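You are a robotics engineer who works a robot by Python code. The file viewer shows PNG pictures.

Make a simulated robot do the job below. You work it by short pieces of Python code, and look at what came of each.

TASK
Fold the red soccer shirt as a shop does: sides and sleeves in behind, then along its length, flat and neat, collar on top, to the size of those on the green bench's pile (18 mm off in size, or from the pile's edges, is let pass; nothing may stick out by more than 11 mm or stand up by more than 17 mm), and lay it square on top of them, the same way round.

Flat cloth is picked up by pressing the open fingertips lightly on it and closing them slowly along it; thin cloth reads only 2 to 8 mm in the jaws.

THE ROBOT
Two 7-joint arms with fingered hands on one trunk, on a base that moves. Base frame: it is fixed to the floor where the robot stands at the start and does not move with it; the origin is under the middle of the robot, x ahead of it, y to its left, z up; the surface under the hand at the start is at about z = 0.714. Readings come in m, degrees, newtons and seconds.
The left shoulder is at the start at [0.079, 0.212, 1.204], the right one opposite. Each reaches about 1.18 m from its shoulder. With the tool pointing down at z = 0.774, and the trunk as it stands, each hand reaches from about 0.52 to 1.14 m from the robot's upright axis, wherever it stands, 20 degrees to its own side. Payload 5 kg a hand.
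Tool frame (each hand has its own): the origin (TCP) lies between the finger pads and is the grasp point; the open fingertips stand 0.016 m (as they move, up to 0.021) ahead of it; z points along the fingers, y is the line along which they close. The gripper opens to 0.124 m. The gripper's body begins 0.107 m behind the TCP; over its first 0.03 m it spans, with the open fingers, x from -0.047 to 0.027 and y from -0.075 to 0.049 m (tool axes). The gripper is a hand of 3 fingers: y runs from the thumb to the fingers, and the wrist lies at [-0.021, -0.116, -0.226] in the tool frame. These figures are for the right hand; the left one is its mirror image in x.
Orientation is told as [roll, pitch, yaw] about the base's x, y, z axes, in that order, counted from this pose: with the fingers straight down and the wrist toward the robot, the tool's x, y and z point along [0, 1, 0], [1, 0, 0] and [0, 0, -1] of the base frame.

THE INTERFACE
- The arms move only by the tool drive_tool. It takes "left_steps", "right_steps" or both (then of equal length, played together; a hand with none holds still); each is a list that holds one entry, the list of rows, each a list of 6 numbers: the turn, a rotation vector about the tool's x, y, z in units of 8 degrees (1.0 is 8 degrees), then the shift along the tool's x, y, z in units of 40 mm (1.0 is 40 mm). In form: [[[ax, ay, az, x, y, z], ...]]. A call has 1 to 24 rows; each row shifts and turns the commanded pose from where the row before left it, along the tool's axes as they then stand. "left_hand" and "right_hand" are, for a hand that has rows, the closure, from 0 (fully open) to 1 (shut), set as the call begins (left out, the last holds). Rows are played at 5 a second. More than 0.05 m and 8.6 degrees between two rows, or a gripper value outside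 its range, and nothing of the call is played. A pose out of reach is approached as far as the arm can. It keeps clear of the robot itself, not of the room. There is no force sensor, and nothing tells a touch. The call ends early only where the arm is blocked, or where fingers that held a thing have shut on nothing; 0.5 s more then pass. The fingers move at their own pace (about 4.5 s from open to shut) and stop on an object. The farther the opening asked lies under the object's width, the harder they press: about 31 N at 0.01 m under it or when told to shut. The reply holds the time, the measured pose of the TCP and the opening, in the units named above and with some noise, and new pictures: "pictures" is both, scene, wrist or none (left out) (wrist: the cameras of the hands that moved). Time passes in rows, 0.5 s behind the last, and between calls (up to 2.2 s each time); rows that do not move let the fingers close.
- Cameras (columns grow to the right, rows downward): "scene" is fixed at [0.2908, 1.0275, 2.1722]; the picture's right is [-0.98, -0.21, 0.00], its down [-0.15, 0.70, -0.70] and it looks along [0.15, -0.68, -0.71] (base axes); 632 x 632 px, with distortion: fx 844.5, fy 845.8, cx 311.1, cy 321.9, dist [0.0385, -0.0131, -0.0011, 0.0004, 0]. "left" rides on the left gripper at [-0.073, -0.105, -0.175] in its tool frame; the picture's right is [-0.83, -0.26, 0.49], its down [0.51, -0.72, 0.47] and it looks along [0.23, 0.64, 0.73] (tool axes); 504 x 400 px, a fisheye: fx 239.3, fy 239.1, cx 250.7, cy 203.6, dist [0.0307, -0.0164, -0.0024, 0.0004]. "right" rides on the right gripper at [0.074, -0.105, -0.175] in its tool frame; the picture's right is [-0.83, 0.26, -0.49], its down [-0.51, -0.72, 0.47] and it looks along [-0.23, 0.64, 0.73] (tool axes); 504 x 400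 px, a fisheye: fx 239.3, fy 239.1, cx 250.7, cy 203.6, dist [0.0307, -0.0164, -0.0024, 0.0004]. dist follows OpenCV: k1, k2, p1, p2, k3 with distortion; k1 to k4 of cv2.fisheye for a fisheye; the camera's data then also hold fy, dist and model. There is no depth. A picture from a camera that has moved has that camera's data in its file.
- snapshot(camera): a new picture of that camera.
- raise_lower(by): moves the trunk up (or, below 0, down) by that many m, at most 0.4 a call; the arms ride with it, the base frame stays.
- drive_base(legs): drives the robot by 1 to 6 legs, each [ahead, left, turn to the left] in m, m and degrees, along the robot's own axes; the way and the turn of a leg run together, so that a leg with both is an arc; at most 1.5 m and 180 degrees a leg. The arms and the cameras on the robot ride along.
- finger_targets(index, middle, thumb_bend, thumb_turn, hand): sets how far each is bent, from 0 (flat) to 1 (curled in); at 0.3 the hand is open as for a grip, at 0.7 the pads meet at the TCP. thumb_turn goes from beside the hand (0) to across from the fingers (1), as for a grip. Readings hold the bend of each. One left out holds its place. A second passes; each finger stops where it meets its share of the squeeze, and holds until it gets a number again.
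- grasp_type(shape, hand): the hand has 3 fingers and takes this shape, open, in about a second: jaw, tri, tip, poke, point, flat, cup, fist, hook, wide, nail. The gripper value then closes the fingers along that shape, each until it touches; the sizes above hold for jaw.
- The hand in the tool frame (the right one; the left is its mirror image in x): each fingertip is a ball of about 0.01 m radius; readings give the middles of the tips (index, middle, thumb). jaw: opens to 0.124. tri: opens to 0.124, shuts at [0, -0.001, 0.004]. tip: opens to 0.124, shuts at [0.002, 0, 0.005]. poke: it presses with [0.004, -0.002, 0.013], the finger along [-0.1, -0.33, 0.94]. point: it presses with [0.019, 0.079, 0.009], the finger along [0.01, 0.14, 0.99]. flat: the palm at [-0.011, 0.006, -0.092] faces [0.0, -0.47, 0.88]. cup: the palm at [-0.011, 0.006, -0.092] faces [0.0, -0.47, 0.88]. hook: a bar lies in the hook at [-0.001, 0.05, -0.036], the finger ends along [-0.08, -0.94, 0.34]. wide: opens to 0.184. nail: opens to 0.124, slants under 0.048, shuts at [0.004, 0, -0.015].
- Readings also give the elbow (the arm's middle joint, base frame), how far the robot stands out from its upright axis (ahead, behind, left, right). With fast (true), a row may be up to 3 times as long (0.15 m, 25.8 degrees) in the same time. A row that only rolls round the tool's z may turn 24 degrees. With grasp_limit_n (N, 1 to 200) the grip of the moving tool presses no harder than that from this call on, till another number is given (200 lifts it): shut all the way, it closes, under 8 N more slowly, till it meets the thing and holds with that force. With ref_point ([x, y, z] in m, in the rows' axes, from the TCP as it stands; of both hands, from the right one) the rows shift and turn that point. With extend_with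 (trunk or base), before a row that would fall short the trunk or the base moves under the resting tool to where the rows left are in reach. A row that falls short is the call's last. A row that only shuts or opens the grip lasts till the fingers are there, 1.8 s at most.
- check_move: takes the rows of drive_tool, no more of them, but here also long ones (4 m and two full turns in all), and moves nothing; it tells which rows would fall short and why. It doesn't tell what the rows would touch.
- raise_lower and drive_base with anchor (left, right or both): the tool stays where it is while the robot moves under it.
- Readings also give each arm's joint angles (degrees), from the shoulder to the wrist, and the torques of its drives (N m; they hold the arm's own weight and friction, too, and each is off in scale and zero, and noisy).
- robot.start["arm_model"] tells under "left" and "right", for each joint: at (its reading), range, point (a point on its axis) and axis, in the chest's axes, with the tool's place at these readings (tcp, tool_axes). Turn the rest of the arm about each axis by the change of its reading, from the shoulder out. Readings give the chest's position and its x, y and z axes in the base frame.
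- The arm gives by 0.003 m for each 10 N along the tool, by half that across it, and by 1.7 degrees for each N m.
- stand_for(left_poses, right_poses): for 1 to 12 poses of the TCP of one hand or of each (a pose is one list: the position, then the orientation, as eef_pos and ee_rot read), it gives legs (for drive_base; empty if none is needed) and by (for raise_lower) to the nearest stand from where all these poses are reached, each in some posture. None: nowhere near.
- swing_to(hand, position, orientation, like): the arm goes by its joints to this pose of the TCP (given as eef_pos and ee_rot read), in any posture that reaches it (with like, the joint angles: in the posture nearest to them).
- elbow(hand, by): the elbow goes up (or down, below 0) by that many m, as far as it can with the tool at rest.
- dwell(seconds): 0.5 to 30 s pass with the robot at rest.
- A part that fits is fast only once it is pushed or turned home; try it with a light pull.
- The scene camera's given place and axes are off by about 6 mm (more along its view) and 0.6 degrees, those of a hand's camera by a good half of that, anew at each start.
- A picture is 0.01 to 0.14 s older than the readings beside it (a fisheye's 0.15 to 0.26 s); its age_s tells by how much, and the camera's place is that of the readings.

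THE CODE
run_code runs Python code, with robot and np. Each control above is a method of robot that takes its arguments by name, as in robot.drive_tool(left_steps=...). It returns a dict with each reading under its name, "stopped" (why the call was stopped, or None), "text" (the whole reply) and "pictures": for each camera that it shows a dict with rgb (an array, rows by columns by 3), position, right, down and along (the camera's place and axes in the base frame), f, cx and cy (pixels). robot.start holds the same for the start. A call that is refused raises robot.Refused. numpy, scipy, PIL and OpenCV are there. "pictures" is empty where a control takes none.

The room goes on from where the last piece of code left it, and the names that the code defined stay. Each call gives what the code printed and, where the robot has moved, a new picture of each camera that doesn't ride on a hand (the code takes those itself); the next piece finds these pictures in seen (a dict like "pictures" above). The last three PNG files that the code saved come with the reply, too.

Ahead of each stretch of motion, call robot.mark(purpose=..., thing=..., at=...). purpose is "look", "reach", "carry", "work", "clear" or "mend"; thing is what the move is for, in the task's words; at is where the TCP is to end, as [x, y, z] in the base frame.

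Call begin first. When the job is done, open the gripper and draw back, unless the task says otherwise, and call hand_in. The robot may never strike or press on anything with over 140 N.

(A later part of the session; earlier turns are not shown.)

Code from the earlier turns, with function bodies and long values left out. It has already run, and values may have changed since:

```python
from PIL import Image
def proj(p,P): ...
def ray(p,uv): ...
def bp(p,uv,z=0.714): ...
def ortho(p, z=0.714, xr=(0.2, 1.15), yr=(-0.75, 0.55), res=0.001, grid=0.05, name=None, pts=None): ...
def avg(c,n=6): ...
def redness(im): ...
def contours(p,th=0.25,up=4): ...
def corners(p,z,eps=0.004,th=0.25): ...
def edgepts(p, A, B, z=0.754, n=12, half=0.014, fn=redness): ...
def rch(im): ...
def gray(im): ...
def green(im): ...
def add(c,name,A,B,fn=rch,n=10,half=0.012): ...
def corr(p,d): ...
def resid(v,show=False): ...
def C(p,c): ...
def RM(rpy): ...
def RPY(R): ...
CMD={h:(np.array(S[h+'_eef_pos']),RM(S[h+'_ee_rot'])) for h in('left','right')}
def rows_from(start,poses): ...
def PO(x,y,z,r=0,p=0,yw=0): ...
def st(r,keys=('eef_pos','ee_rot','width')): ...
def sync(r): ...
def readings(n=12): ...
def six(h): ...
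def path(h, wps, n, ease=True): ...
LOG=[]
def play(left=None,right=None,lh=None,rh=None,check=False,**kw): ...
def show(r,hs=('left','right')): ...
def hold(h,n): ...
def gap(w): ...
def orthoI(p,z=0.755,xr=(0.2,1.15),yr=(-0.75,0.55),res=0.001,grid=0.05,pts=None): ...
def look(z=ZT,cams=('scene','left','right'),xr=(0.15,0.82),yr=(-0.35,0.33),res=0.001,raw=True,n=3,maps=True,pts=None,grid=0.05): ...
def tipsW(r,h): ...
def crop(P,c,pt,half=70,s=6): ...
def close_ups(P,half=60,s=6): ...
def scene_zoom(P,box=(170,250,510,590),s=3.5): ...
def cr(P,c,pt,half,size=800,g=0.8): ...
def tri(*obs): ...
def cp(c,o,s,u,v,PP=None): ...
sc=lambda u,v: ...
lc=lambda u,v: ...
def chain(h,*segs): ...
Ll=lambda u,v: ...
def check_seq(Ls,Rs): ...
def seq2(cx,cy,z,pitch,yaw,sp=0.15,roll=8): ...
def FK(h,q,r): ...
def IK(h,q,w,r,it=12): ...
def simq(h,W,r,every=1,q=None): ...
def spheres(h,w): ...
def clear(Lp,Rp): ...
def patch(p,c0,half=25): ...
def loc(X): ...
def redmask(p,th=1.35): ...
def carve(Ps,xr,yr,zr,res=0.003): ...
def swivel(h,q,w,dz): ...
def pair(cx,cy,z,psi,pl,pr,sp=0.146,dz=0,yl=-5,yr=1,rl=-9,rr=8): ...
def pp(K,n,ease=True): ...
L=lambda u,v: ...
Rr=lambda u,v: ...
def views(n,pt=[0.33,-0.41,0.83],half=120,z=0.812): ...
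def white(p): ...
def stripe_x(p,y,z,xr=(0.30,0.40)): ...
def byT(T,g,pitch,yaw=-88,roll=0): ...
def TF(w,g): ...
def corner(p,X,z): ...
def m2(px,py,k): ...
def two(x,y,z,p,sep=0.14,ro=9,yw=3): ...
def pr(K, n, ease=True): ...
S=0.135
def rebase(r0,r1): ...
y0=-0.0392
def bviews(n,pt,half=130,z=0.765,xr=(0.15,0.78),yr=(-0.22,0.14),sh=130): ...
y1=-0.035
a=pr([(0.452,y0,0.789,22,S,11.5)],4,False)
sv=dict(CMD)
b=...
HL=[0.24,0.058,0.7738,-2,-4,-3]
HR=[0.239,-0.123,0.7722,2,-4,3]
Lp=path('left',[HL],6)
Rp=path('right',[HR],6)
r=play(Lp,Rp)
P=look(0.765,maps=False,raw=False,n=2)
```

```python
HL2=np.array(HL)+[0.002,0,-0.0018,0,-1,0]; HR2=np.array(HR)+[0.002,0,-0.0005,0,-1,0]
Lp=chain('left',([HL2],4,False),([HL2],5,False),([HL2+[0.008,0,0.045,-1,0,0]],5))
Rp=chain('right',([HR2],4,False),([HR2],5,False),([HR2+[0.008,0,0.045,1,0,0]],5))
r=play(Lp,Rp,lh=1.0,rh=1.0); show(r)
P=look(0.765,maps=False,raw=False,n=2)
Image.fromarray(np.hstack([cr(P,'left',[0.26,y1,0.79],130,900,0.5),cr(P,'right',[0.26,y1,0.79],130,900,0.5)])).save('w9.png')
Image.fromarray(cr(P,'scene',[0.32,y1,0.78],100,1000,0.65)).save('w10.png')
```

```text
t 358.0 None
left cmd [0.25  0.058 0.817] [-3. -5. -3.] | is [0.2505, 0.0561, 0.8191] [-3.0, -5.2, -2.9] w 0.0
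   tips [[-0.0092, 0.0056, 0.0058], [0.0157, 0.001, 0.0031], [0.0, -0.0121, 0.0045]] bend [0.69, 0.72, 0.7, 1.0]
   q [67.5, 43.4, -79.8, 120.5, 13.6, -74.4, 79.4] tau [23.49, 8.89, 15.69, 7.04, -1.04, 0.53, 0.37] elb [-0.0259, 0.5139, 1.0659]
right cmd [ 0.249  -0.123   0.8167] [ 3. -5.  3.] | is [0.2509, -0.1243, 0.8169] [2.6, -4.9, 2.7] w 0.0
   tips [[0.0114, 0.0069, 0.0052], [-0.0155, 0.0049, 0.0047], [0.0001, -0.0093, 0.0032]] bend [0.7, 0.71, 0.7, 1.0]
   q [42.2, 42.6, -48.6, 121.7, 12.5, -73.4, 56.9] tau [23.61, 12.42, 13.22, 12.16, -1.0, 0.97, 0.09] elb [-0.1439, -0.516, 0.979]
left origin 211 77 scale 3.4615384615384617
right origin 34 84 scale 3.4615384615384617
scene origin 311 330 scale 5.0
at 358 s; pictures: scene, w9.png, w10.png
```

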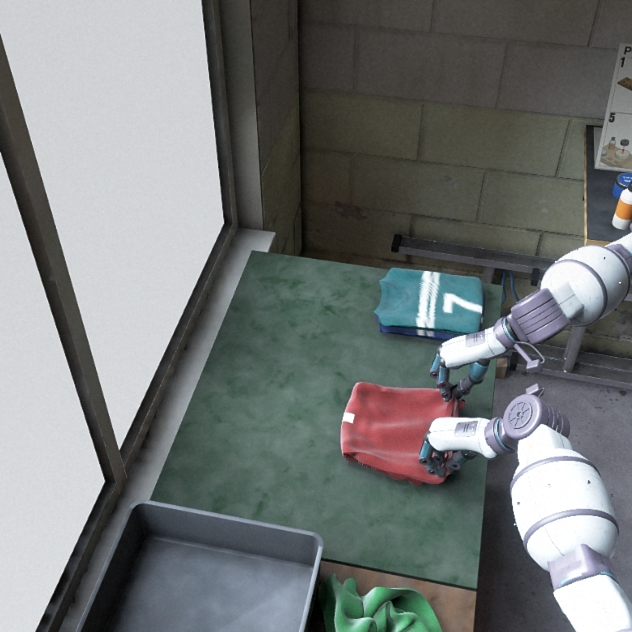

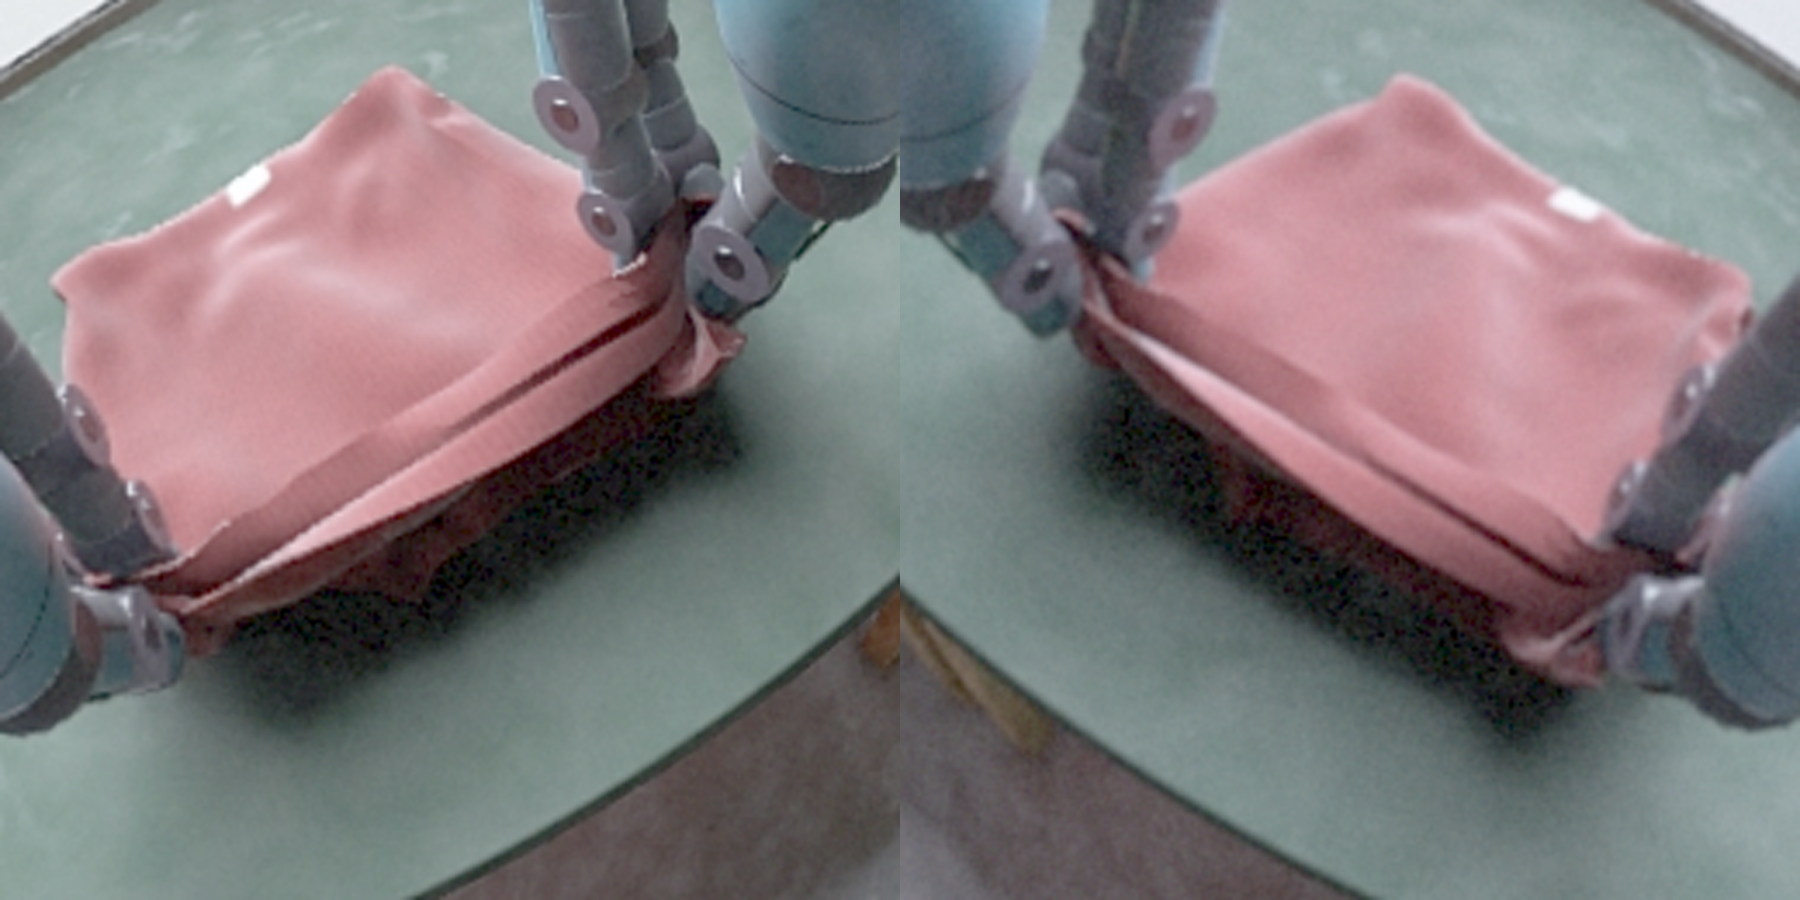

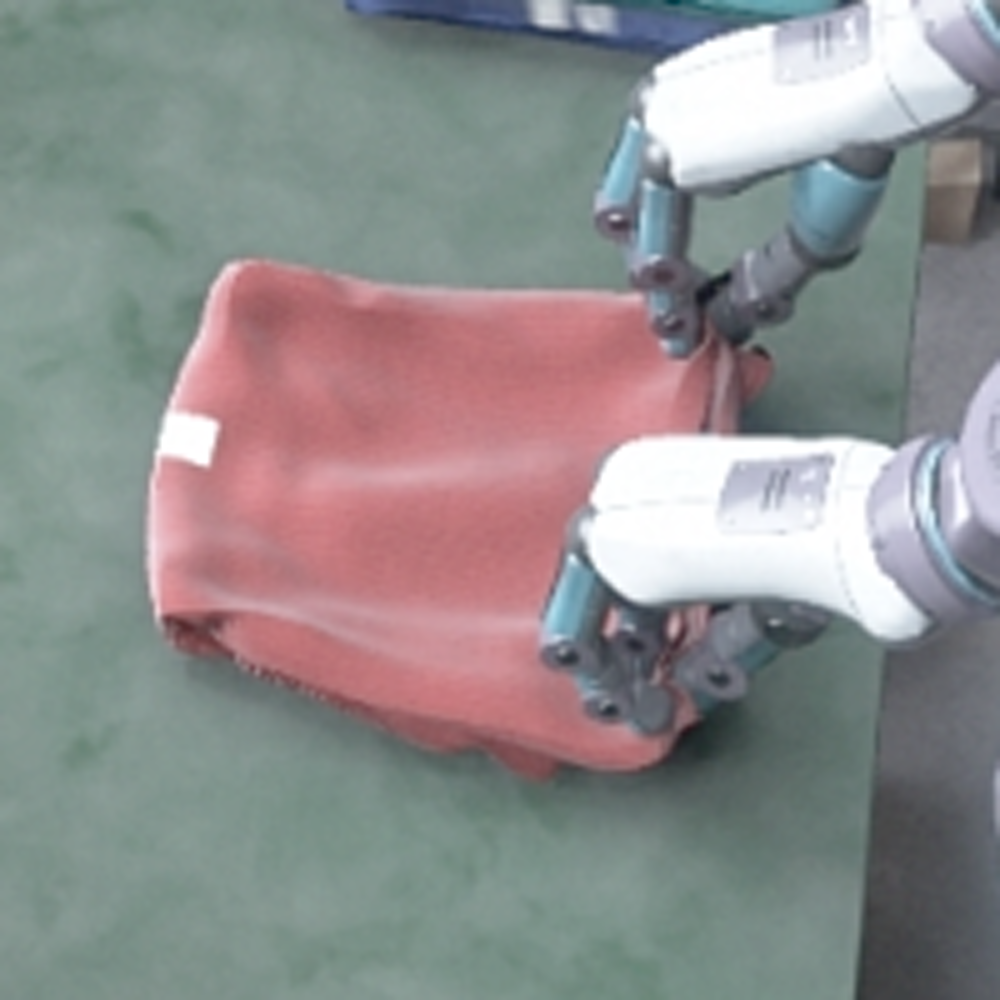

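```python
yh=-0.0325; S2=0.181
Lp,Rp=pr([(0.305,yh,0.905,-7,S2,4),(0.39,yh,0.955,-5,S2,4)],9)
print(min(clear(Lp,Rp)))
robot.mark(purpose='mend',thing='red soccer shirt (open the length fold)',at=[0.70,yh,0.785])
r=play(Lp,Rp)
e0={h:np.array(r[h+'_eef_pos']) for h in CMD}
r=robot.drive_base(legs=[[0.13,0,0]]); LOG.append(r)
d=np.mean([np.array(r[h+'_eef_pos'])-e0[h] for h in CMD],0); d[2]=0; print(d,r['robot x, y, heading'])
for h in CMD: CMD[h]=(CMD[h][0]+d,CMD[h][1])
show(r)
P=look(0.765,maps=False,raw=True,n=2)
Image.fromarray(cr(P,'scene',[0.40,y1,0.80],130,1040,0.65)).save('w11.png')
```

```text
0.022
[ 0.1287 -0.0035  0.    ] [-0.2282, 0.0009, -0.0]
t 362.5 None
left cmd [0.5187 0.0545 0.955 ] [-4. -5. -3.] | is [0.5192, 0.0537, 0.9576] [-4.0, -5.2, -3.0] w 0.0
   tips [[-0.0092, 0.0056, 0.0058], [0.0157, 0.001, 0.0031], [0.0, -0.0121, 0.0045]] bend [0.69, 0.72, 0.7, 1.0]
   q [81.6, 39.4, -72.5, 109.5, 32.8, -73.9, 67.6] tau [28.16, 6.45, 19.45, 5.5, -0.88, 0.87, 0.46] elb [0.176, 0.4869, 1.137]
right cmd [ 0.5187 -0.1265  0.955 ] [ 4. -5.  3.] | is [0.5201, -0.1275, 0.956] [4.0, -5.0, 2.7] w 0.0
   tips [[0.0114, 0.0069, 0.0052], [-0.0155, 0.0049, 0.0047], [0.0001, -0.0093, 0.0032]] bend [0.7, 0.71, 0.7, 1.0]
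   q [60.9, 36.7, -44.3, 110.3, 28.6, -79.2, 47.1] tau [33.43, 8.73, 15.42, 8.88, -0.88, 1.28, 0.22] elb [0.102, -0.4801, 1.029]
scene origin 243 287 scale 4.0
at 363 s; pictures: scene, hands.png, w11.png
```

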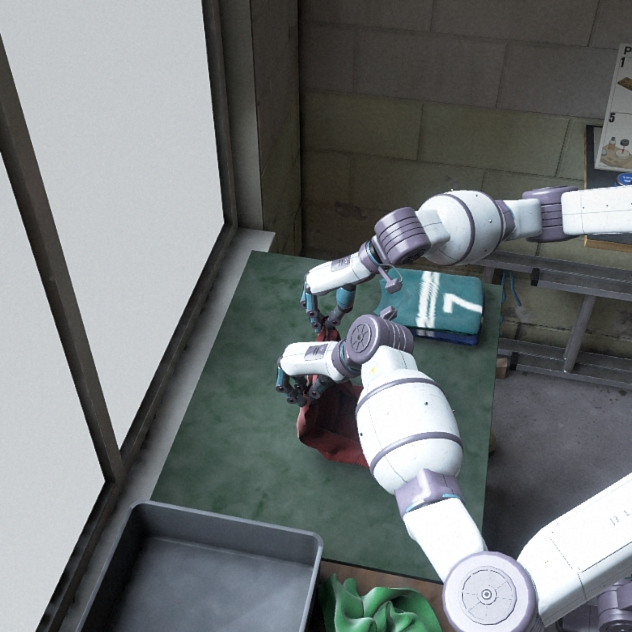

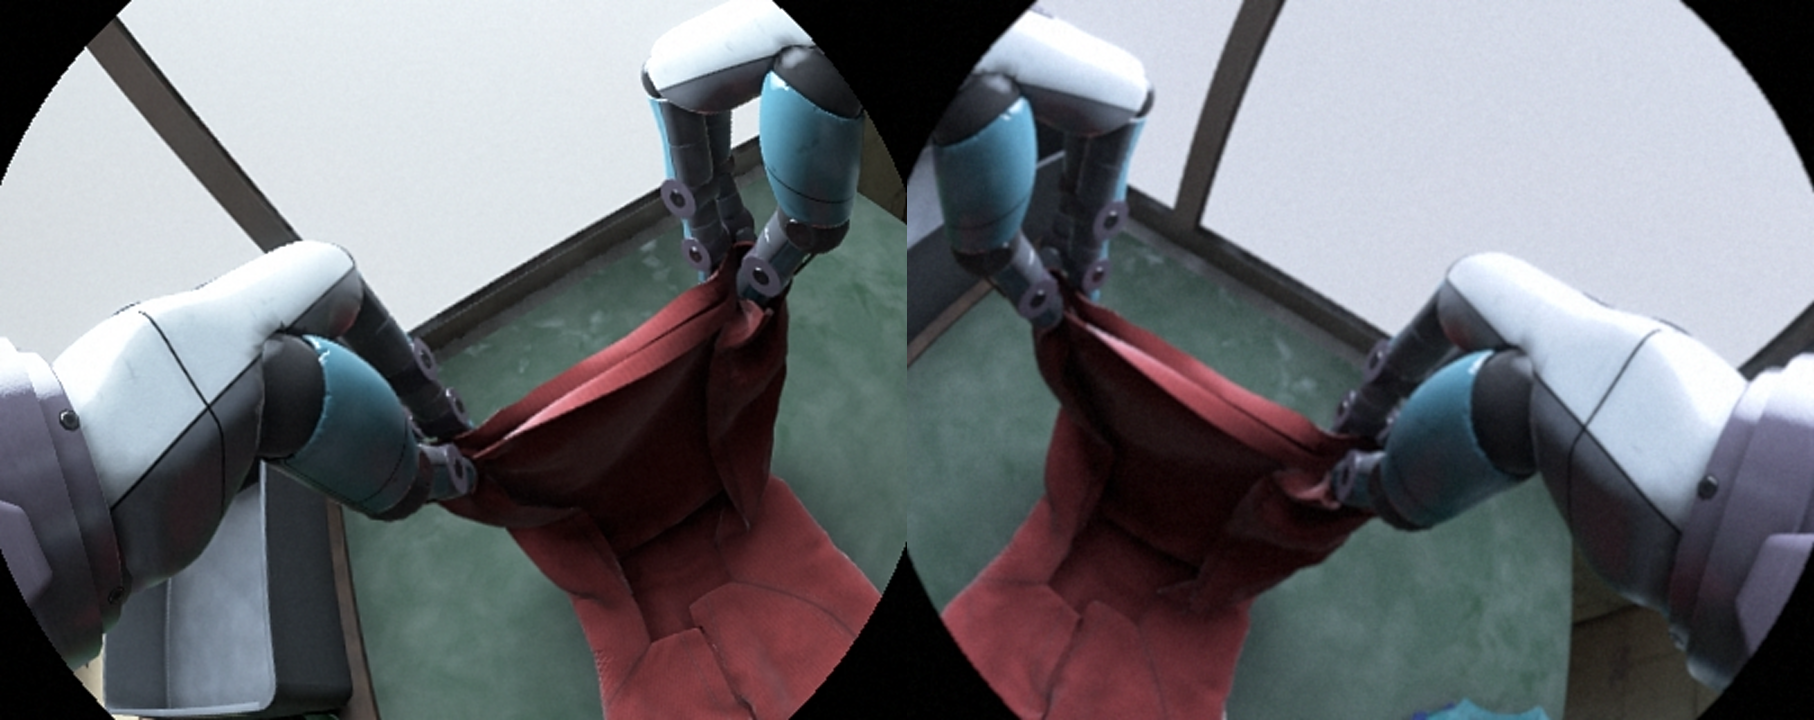

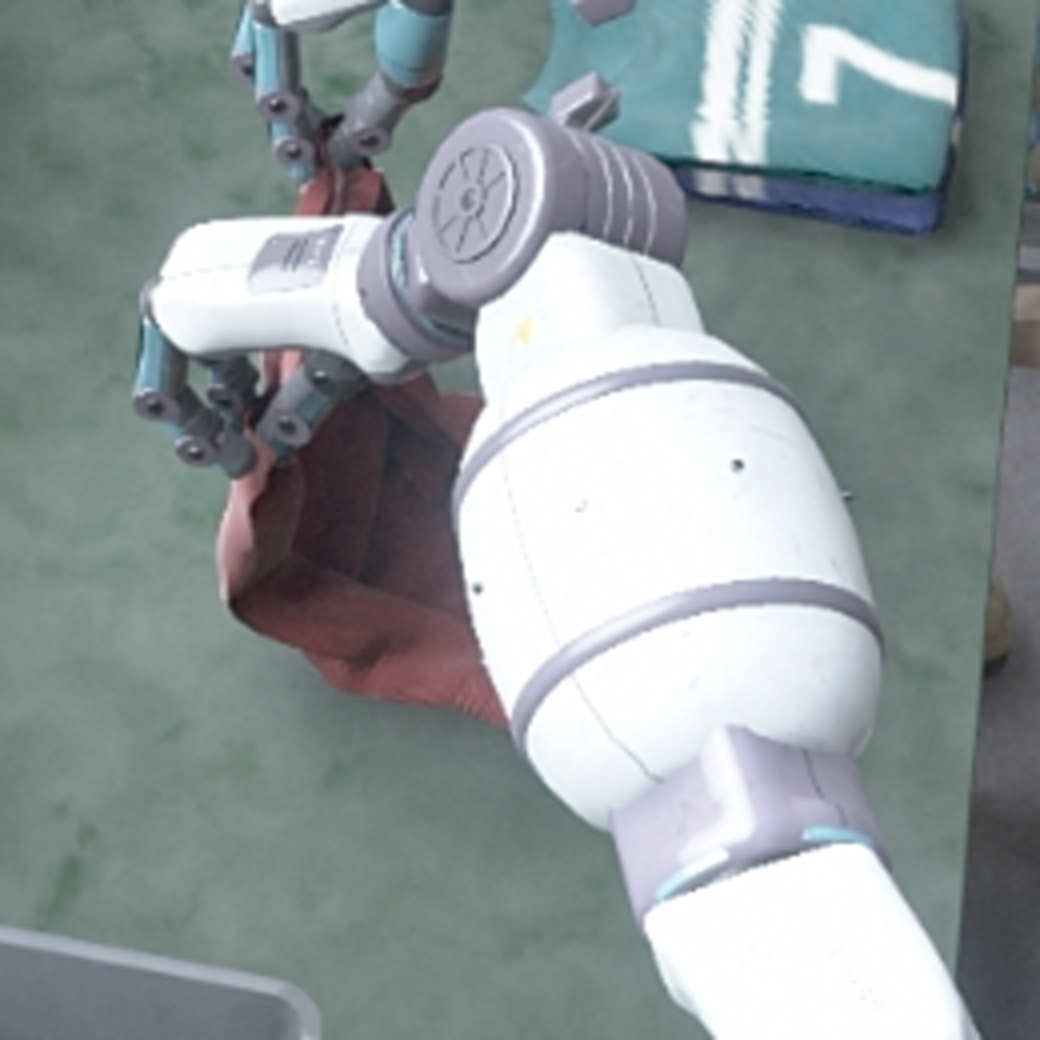

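```python
yh=-0.036
Lp,Rp=pr([(0.605,yh,0.90,2,S2,4),(0.67,yh,0.825,10,S2,5),(0.697,yh,0.783,14,S2,5)],11)
print(min(clear(Lp,Rp))); play(Lp,Rp,check=True)
r=play(Lp,Rp); show(r)
P=look(0.765,maps=False,raw=True,n=2); P23=P
Image.fromarray((255*(np.hstack([orthoI(P[c],0.762,(0.15,0.78),(-0.22,0.14),0.0006,0.02) for c in ('scene','left','right')])/255.)**0.7).astype(np.uint8)).save('w12.png')
```

```text
0.024
left_steps max step 0.029 2.4
right_steps max step 0.029 2.4
['every row is in reach']
t 365.5 None
left cmd [0.697  0.0545 0.783 ] [-5. 14. -3.] | is [0.6981, 0.0541, 0.7861] [-5.2, 14.0, -3.0] w 0.0
   tips [[-0.0092, 0.0056, 0.0058], [0.0157, 0.001, 0.0031], [0.0, -0.0121, 0.0045]] bend [0.69, 0.72, 0.7, 1.0]
   q [84.1, 14.6, -72.4, 47.3, 56.5, -58.5, 33.4] tau [39.42, 1.91, 13.11, 5.36, -0.34, 1.19, 0.44] elb [0.255, 0.2959, 1.117]
right cmd [ 0.697  -0.1265  0.783 ] [ 5. 14.  3.] | is [0.6984, -0.1286, 0.7834] [5.1, 14.2, 3.0] w 0.0
   tips [[0.0114, 0.0069, 0.0052], [-0.0155, 0.0049, 0.0047], [0.0001, -0.0093, 0.0032]] bend [0.7, 0.71, 0.7, 1.0]
   q [75.1, 14.3, -47.0, 48.2, 40.9, -65.5, 21.0] tau [47.91, 2.9, 10.1, 11.29, -0.23, 1.14, 0.06] elb [0.2221, -0.307, 1.0649]
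at 366 s; pictures: scene, hands.png, w12.png
```

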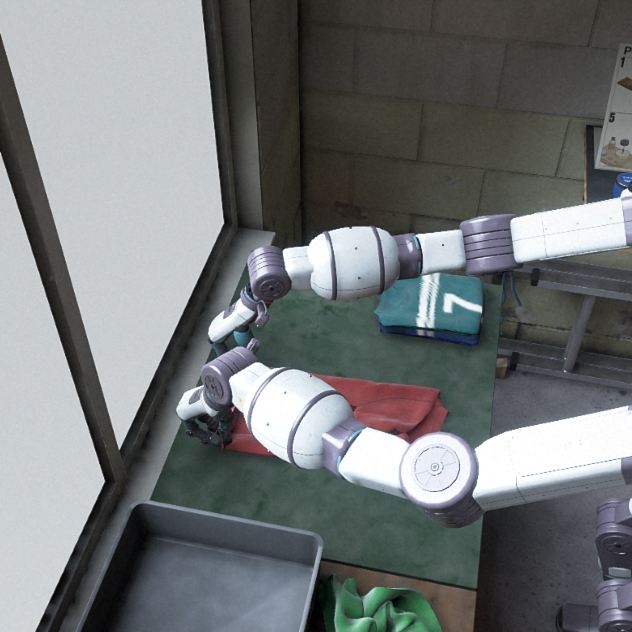

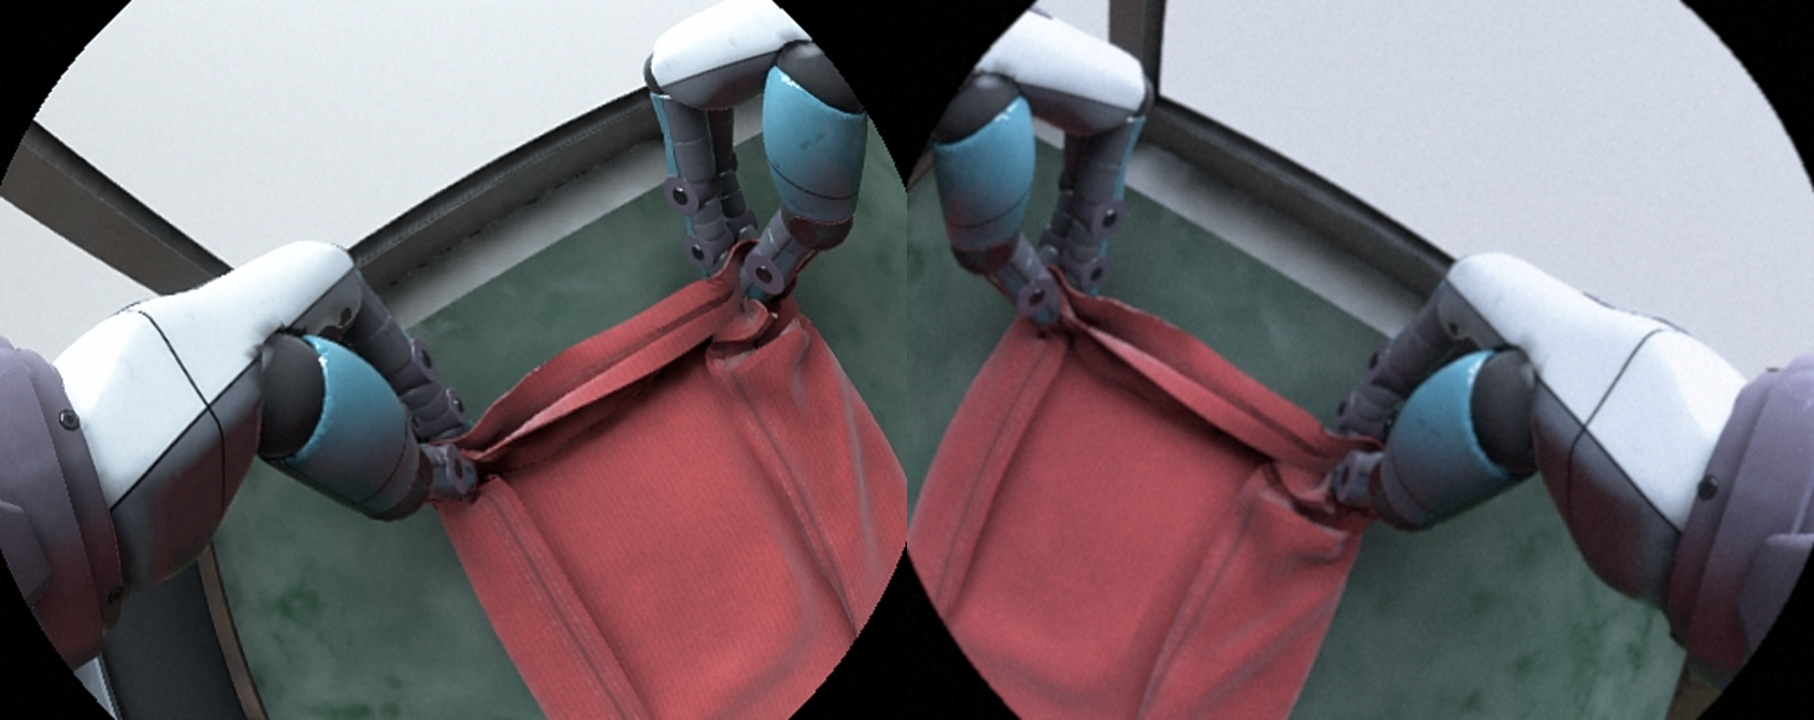

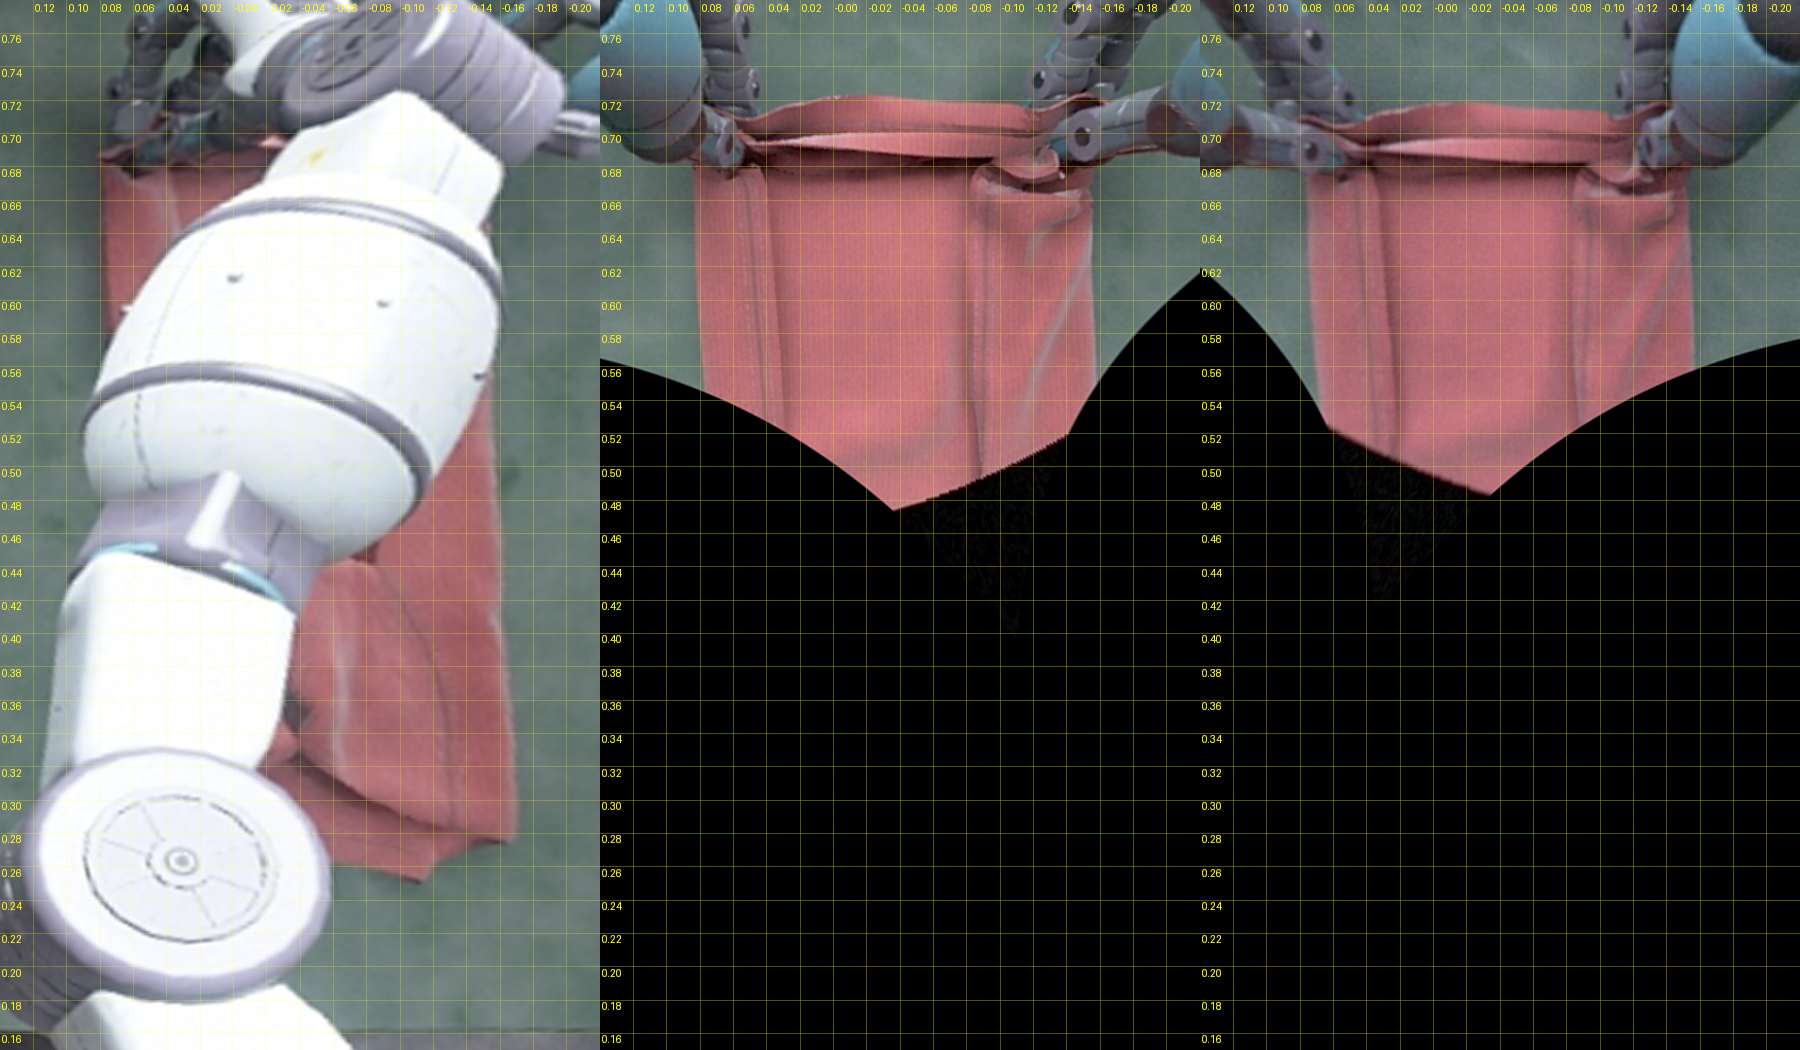

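```python
def seq(*parts):
    sv=dict(CMD); L=[];R=[]
    for K,n,e in parts:
        a=pr(K,n,e); L.append(a[0]); R.append(a[1]); CMD['left']=PO(*a[0][-1]); CMD['right']=PO(*a[1][-1])
    CMD.update(sv); return np.vstack(L),np.vstack(R)
Lp,Rp=seq(([(0.699,yh,0.784,13,S2,5)],4,False),([(0.703,yh,0.795,8,S2,5),(0.70,yh,0.825,2,S2,4)],8,True))
robot.mark(purpose='mend',thing='red soccer shirt (let go of the hem)',at=[0.70,yh,0.825])
r=play(Lp,Rp,lh=gap(0.036),rh=gap(0.036)); show(r)
P=look(0.765,maps=False,raw=True,n=2); P24=P
Image.fromarray((255*(np.hstack([orthoI(P[c],0.762,(0.45,0.78),(-0.20,0.12),0.0004,0.02) for c in ('left','right')])/255.)**0.7).astype(np.uint8)).save('w13.png')
```

```text
t 368.4 None
left cmd [0.7    0.0545 0.825 ] [-4.  2. -3.] | is [0.7013, 0.0545, 0.8285] [-3.8, 1.8, -2.9] w 0.0358
   tips [[-0.0087, 0.0272, 0.0047], [0.0148, 0.0273, 0.0049], [0.0003, -0.0289, 0.0039]] bend [0.59, 0.59, 0.59, 1.0]
   q [82.8, 21.5, -73.3, 63.5, 43.2, -55.1, 46.3] tau [37.66, 2.48, 16.71, 5.14, -0.43, 1.0, 0.28] elb [0.238, 0.3519, 1.1151]
right cmd [ 0.7    -0.1265  0.825 ] [4. 2. 3.] | is [0.7012, -0.1278, 0.8261] [3.9, 1.8, 2.9] w 0.0368
   tips [[0.0077, 0.0273, 0.0054], [-0.0145, 0.0274, 0.0048], [-0.0008, -0.0293, 0.0031]] bend [0.58, 0.58, 0.58, 1.0]
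   q [71.0, 20.5, -48.0, 64.6, 33.7, -61.2, 29.7] tau [45.89, 4.13, 13.36, 11.45, -0.26, 1.18, 0.13] elb [0.1932, -0.3571, 1.0451]
at 368 s; pictures: scene, hands.png, w13.png
```

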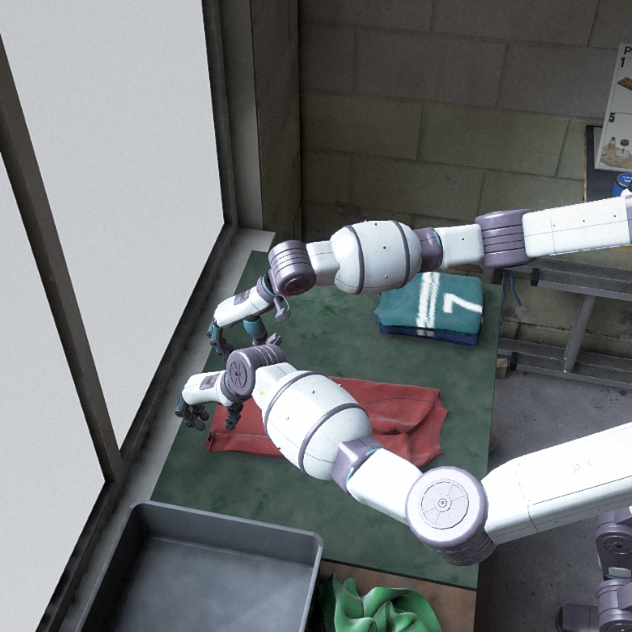

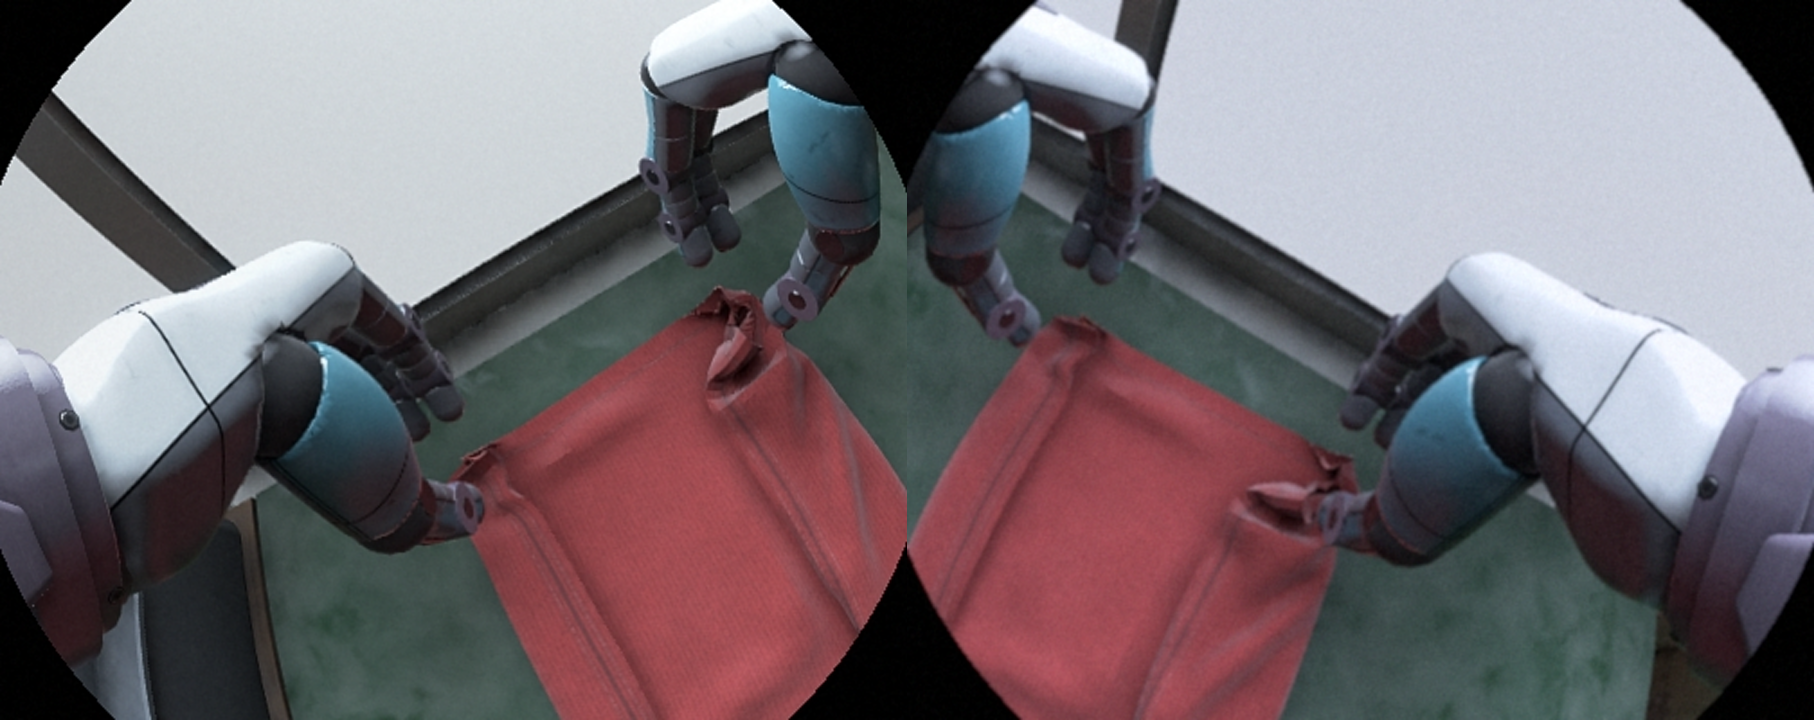

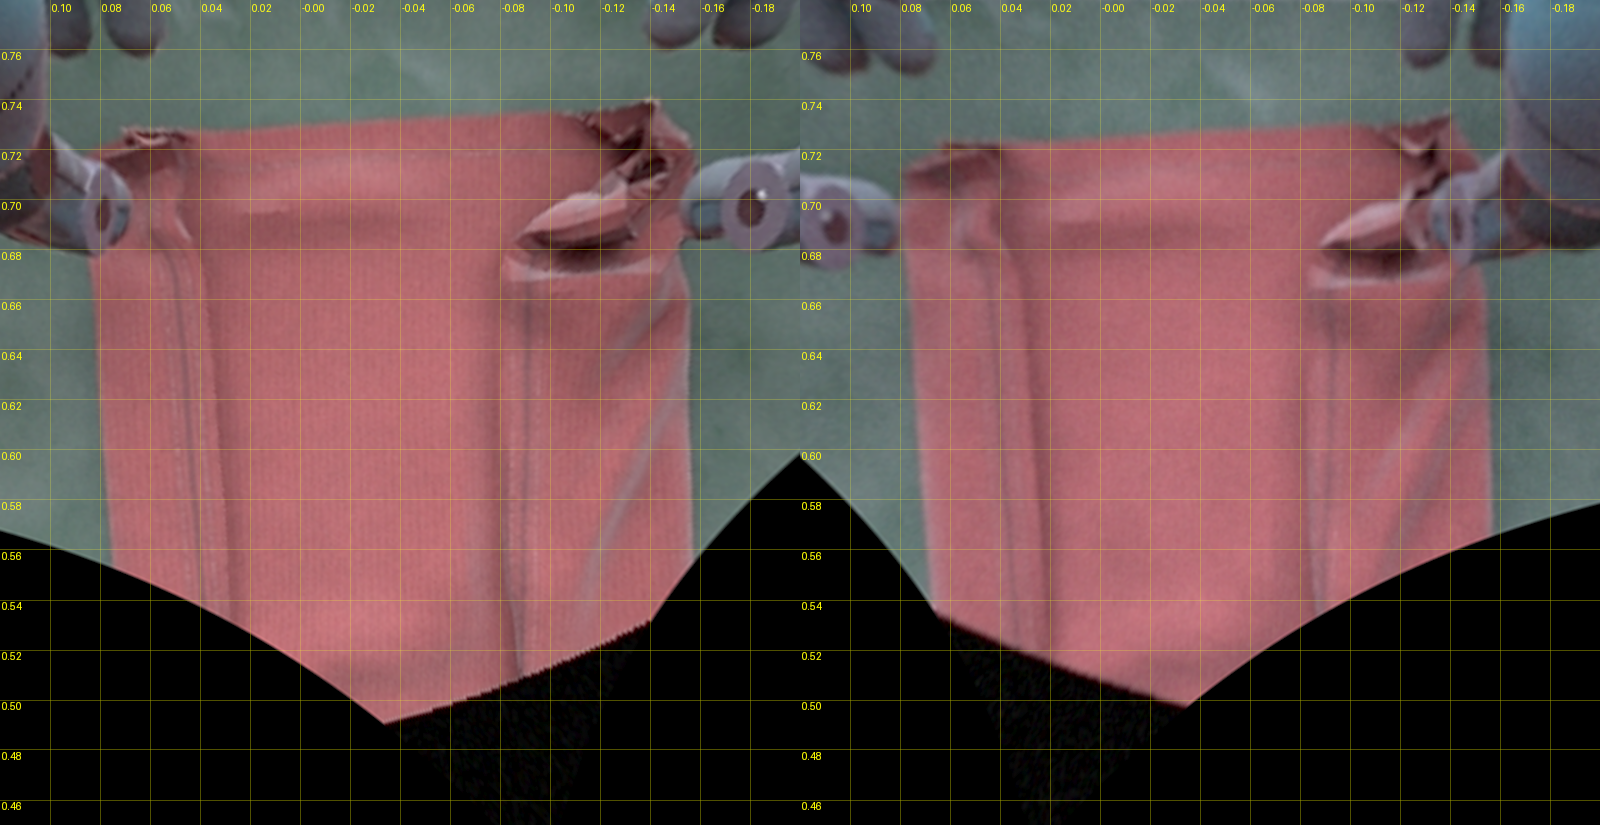

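```python
def byF(F,g,pitch,yaw=0,roll=0,h='right'):
    s=1 if h=='right' else -1
    R=RM([roll,pitch,yaw]); return np.r_[np.array(F)-R@np.array([-0.0035*s,(g/2+0.0095),0.005]),roll,pitch,yaw]
g=0.036
Rk=[byF(f,g,14,3,3) for f in ([0.675,-0.112,0.806],[0.652,-0.110,0.785],[0.660,-0.109,0.7768],[0.70,-0.107,0.7752],[0.712,-0.103,0.7698],[0.727,-0.092,0.7698],[0.731,-0.092,0.79])]
Rp=chain('right',(Rk[:3],7),([Rk[3]],5,False),([Rk[4],Rk[5]],5,False),([Rk[6],Rk[6]+[-0.01,-0.02,0.02,0,0,0]],4))
LS=[0.653,0.053,0.7745,0,0,4]
Lp=chain('left',([[0.675,0.075,0.82,-6,0,2],[0.655,0.075,0.80,-6,0,4]],12),([[0.655,0.075,0.80,-6,0,4]],9,False))
print(clear(Lp,Rp)); play(Lp,Rp,check=True)
```

```text
[np.float64(0.022), np.float64(0.02), np.float64(0.018), np.float64(0.018), np.float64(0.019), np.float64(0.02), np.float64(0.018), np.float64(0.018), np.float64(0.02), np.float64(0.025), np.float64(0.03), np.float64(0.037), np.float64(0.04), np.float64(0.043), np.float64(0.046), np.float64(0.048), np.float64(0.051), np.float64(0.054), np.float64(0.057), np.float64(0.06), np.float64(0.063)]
left_steps max step 0.006 1.1
right_steps max step 0.02 4.0
['every row is in reach']
at 368 s; pictures: scene
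```

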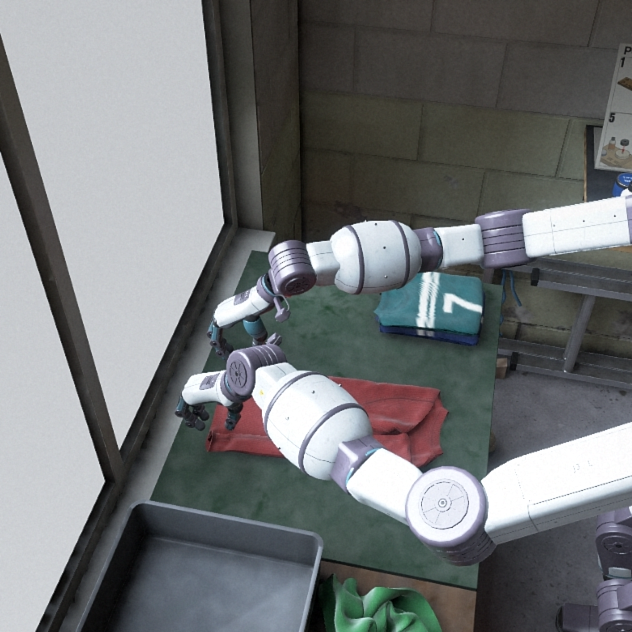

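```python
robot.mark(purpose='mend',thing='red soccer shirt (smooth the right flap at the hem)',at=list(Rp[-1][:3].round(3)))
r=play(Lp,Rp,lh=gap(0.085)); show(r)
def hem(n,xr=(0.45,0.78),yr=(-0.20,0.12),z=0.762):
    Image.fromarray((255*(np.hstack([orthoI(P[c],z,xr,yr,0.0004,0.02) for c in ('left','right')])/255.)**0.7).astype(np.uint8)).save(f'h{n}.png')
P=look(0.765,maps=False,raw=True,n=2); hem(1)
```

```text
t 373.0 None
left cmd [0.655 0.075 0.8  ] [-6.  0.  4.] | is [0.6563, 0.0739, 0.8032] [-6.0, -0.4, 3.9] w 0.0854
   tips [[-0.009, 0.0514, 0.0046], [0.0144, 0.0519, 0.0056], [0.0, -0.0534, 0.0039]] bend [0.43, 0.43, 0.42, 0.99]
   q [77.9, 27.4, -73.1, 74.9, 33.9, -57.1, 61.2] tau [35.42, 4.49, 17.99, 5.62, -0.72, 0.89, 0.41] elb [0.205, 0.399, 1.0879]
right cmd [ 0.6954 -0.1101  0.8217] [ 3. 14.  3.] | is [0.6967, -0.1122, 0.8221] [2.8, 13.9, 2.6] w 0.0365
   tips [[0.0077, 0.0273, 0.0054], [-0.0145, 0.0274, 0.0048], [-0.0008, -0.0293, 0.0031]] bend [0.58, 0.58, 0.58, 1.0]
   q [76.5, 14.5, -48.2, 52.8, 38.9, -70.1, 24.5] tau [48.51, 1.38, 11.76, 11.13, -0.14, 0.88, 0.04] elb [0.2269, -0.309, 1.0738]
at 373 s; pictures: scene, hands.png, h1.png
```

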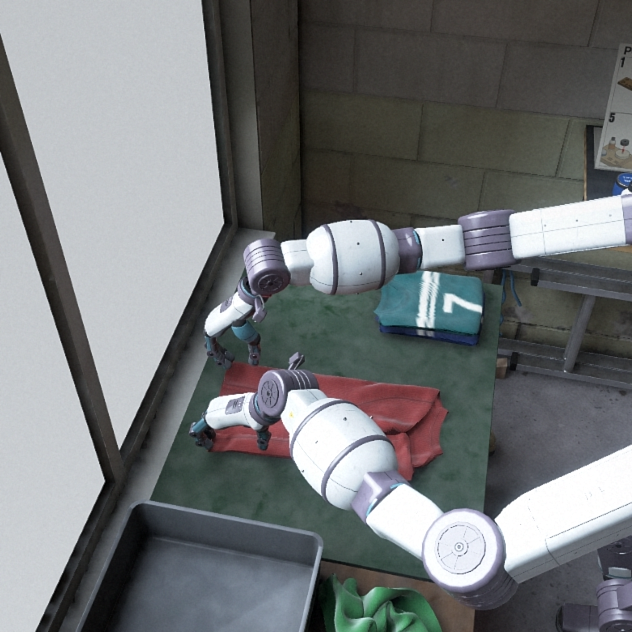

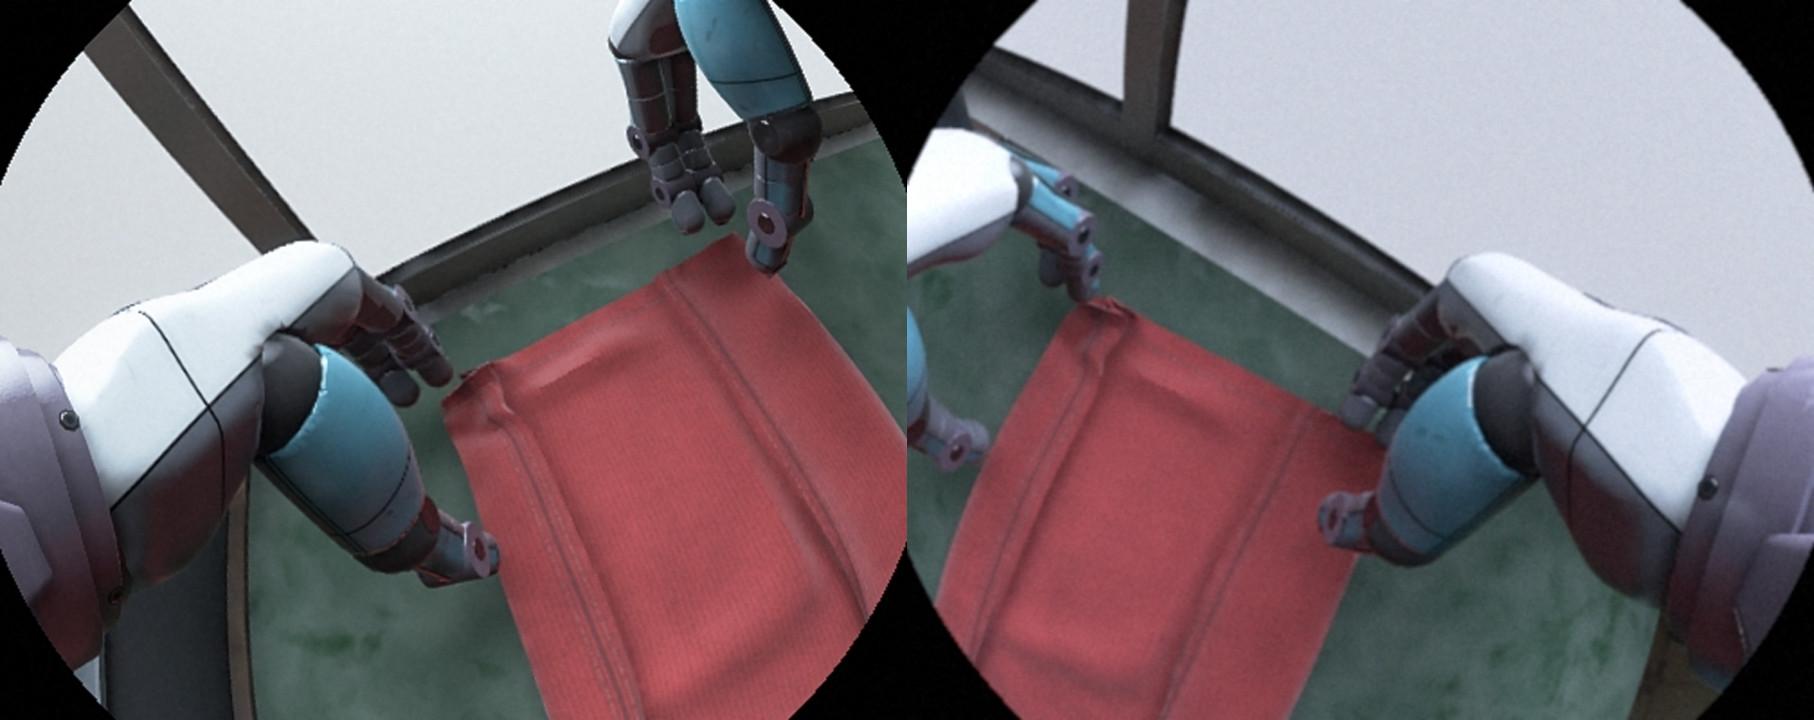

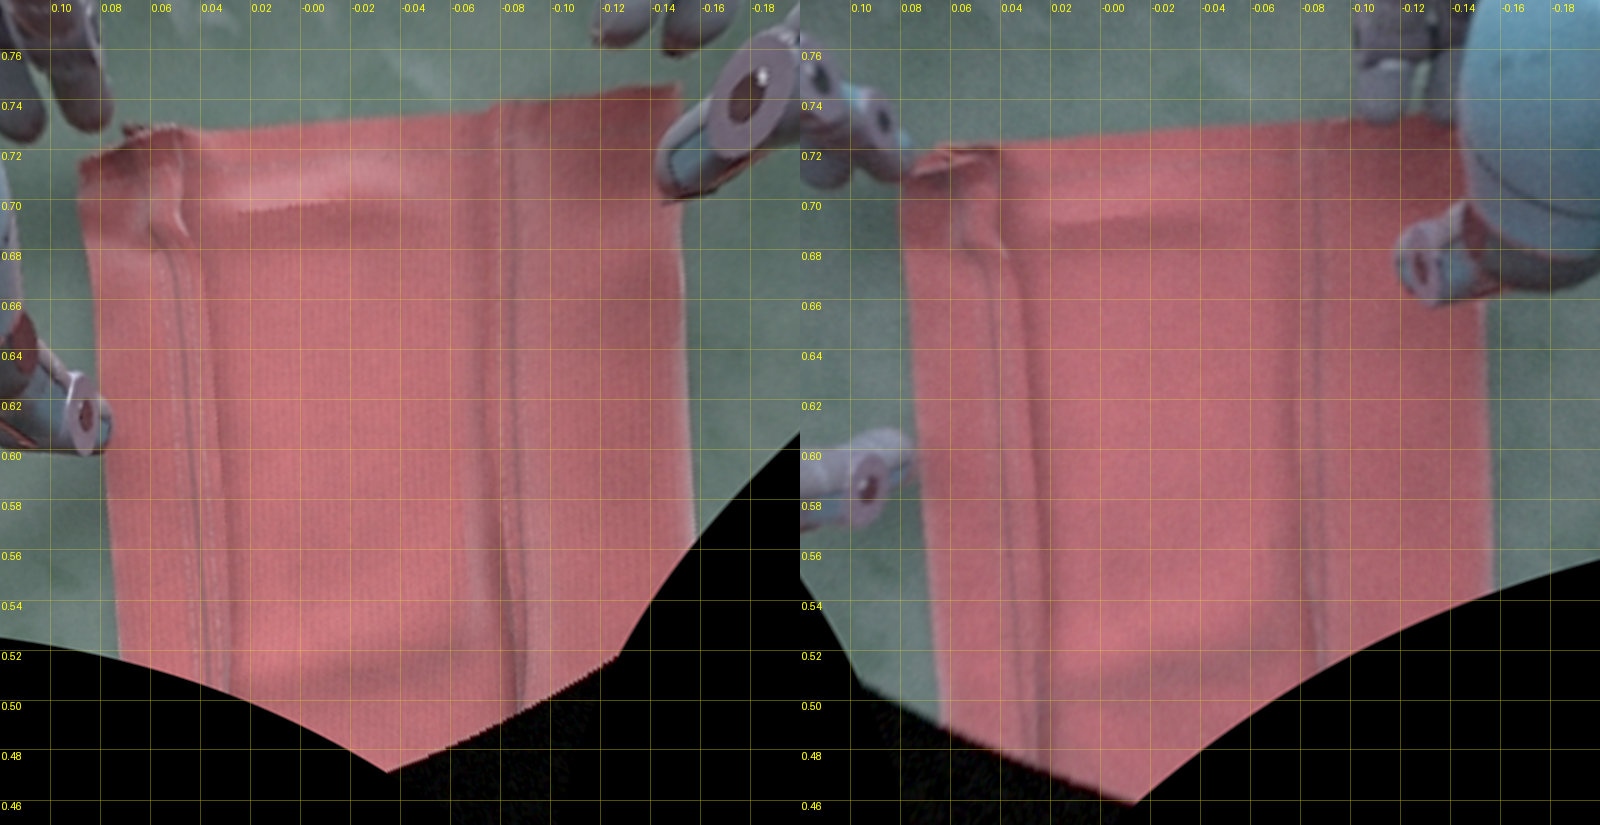

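```python
Image.fromarray((255*(np.hstack([orthoI(p,0.76,(0.2,0.78),(-0.22,0.12),0.0005,0.02) for p in (P['scene'],P24['scene'],P23['scene'])])/255.)**0.7).astype(np.uint8)).save('w14.png')
```

```text
at 373 s; pictures: none, as the robot has not moved
```

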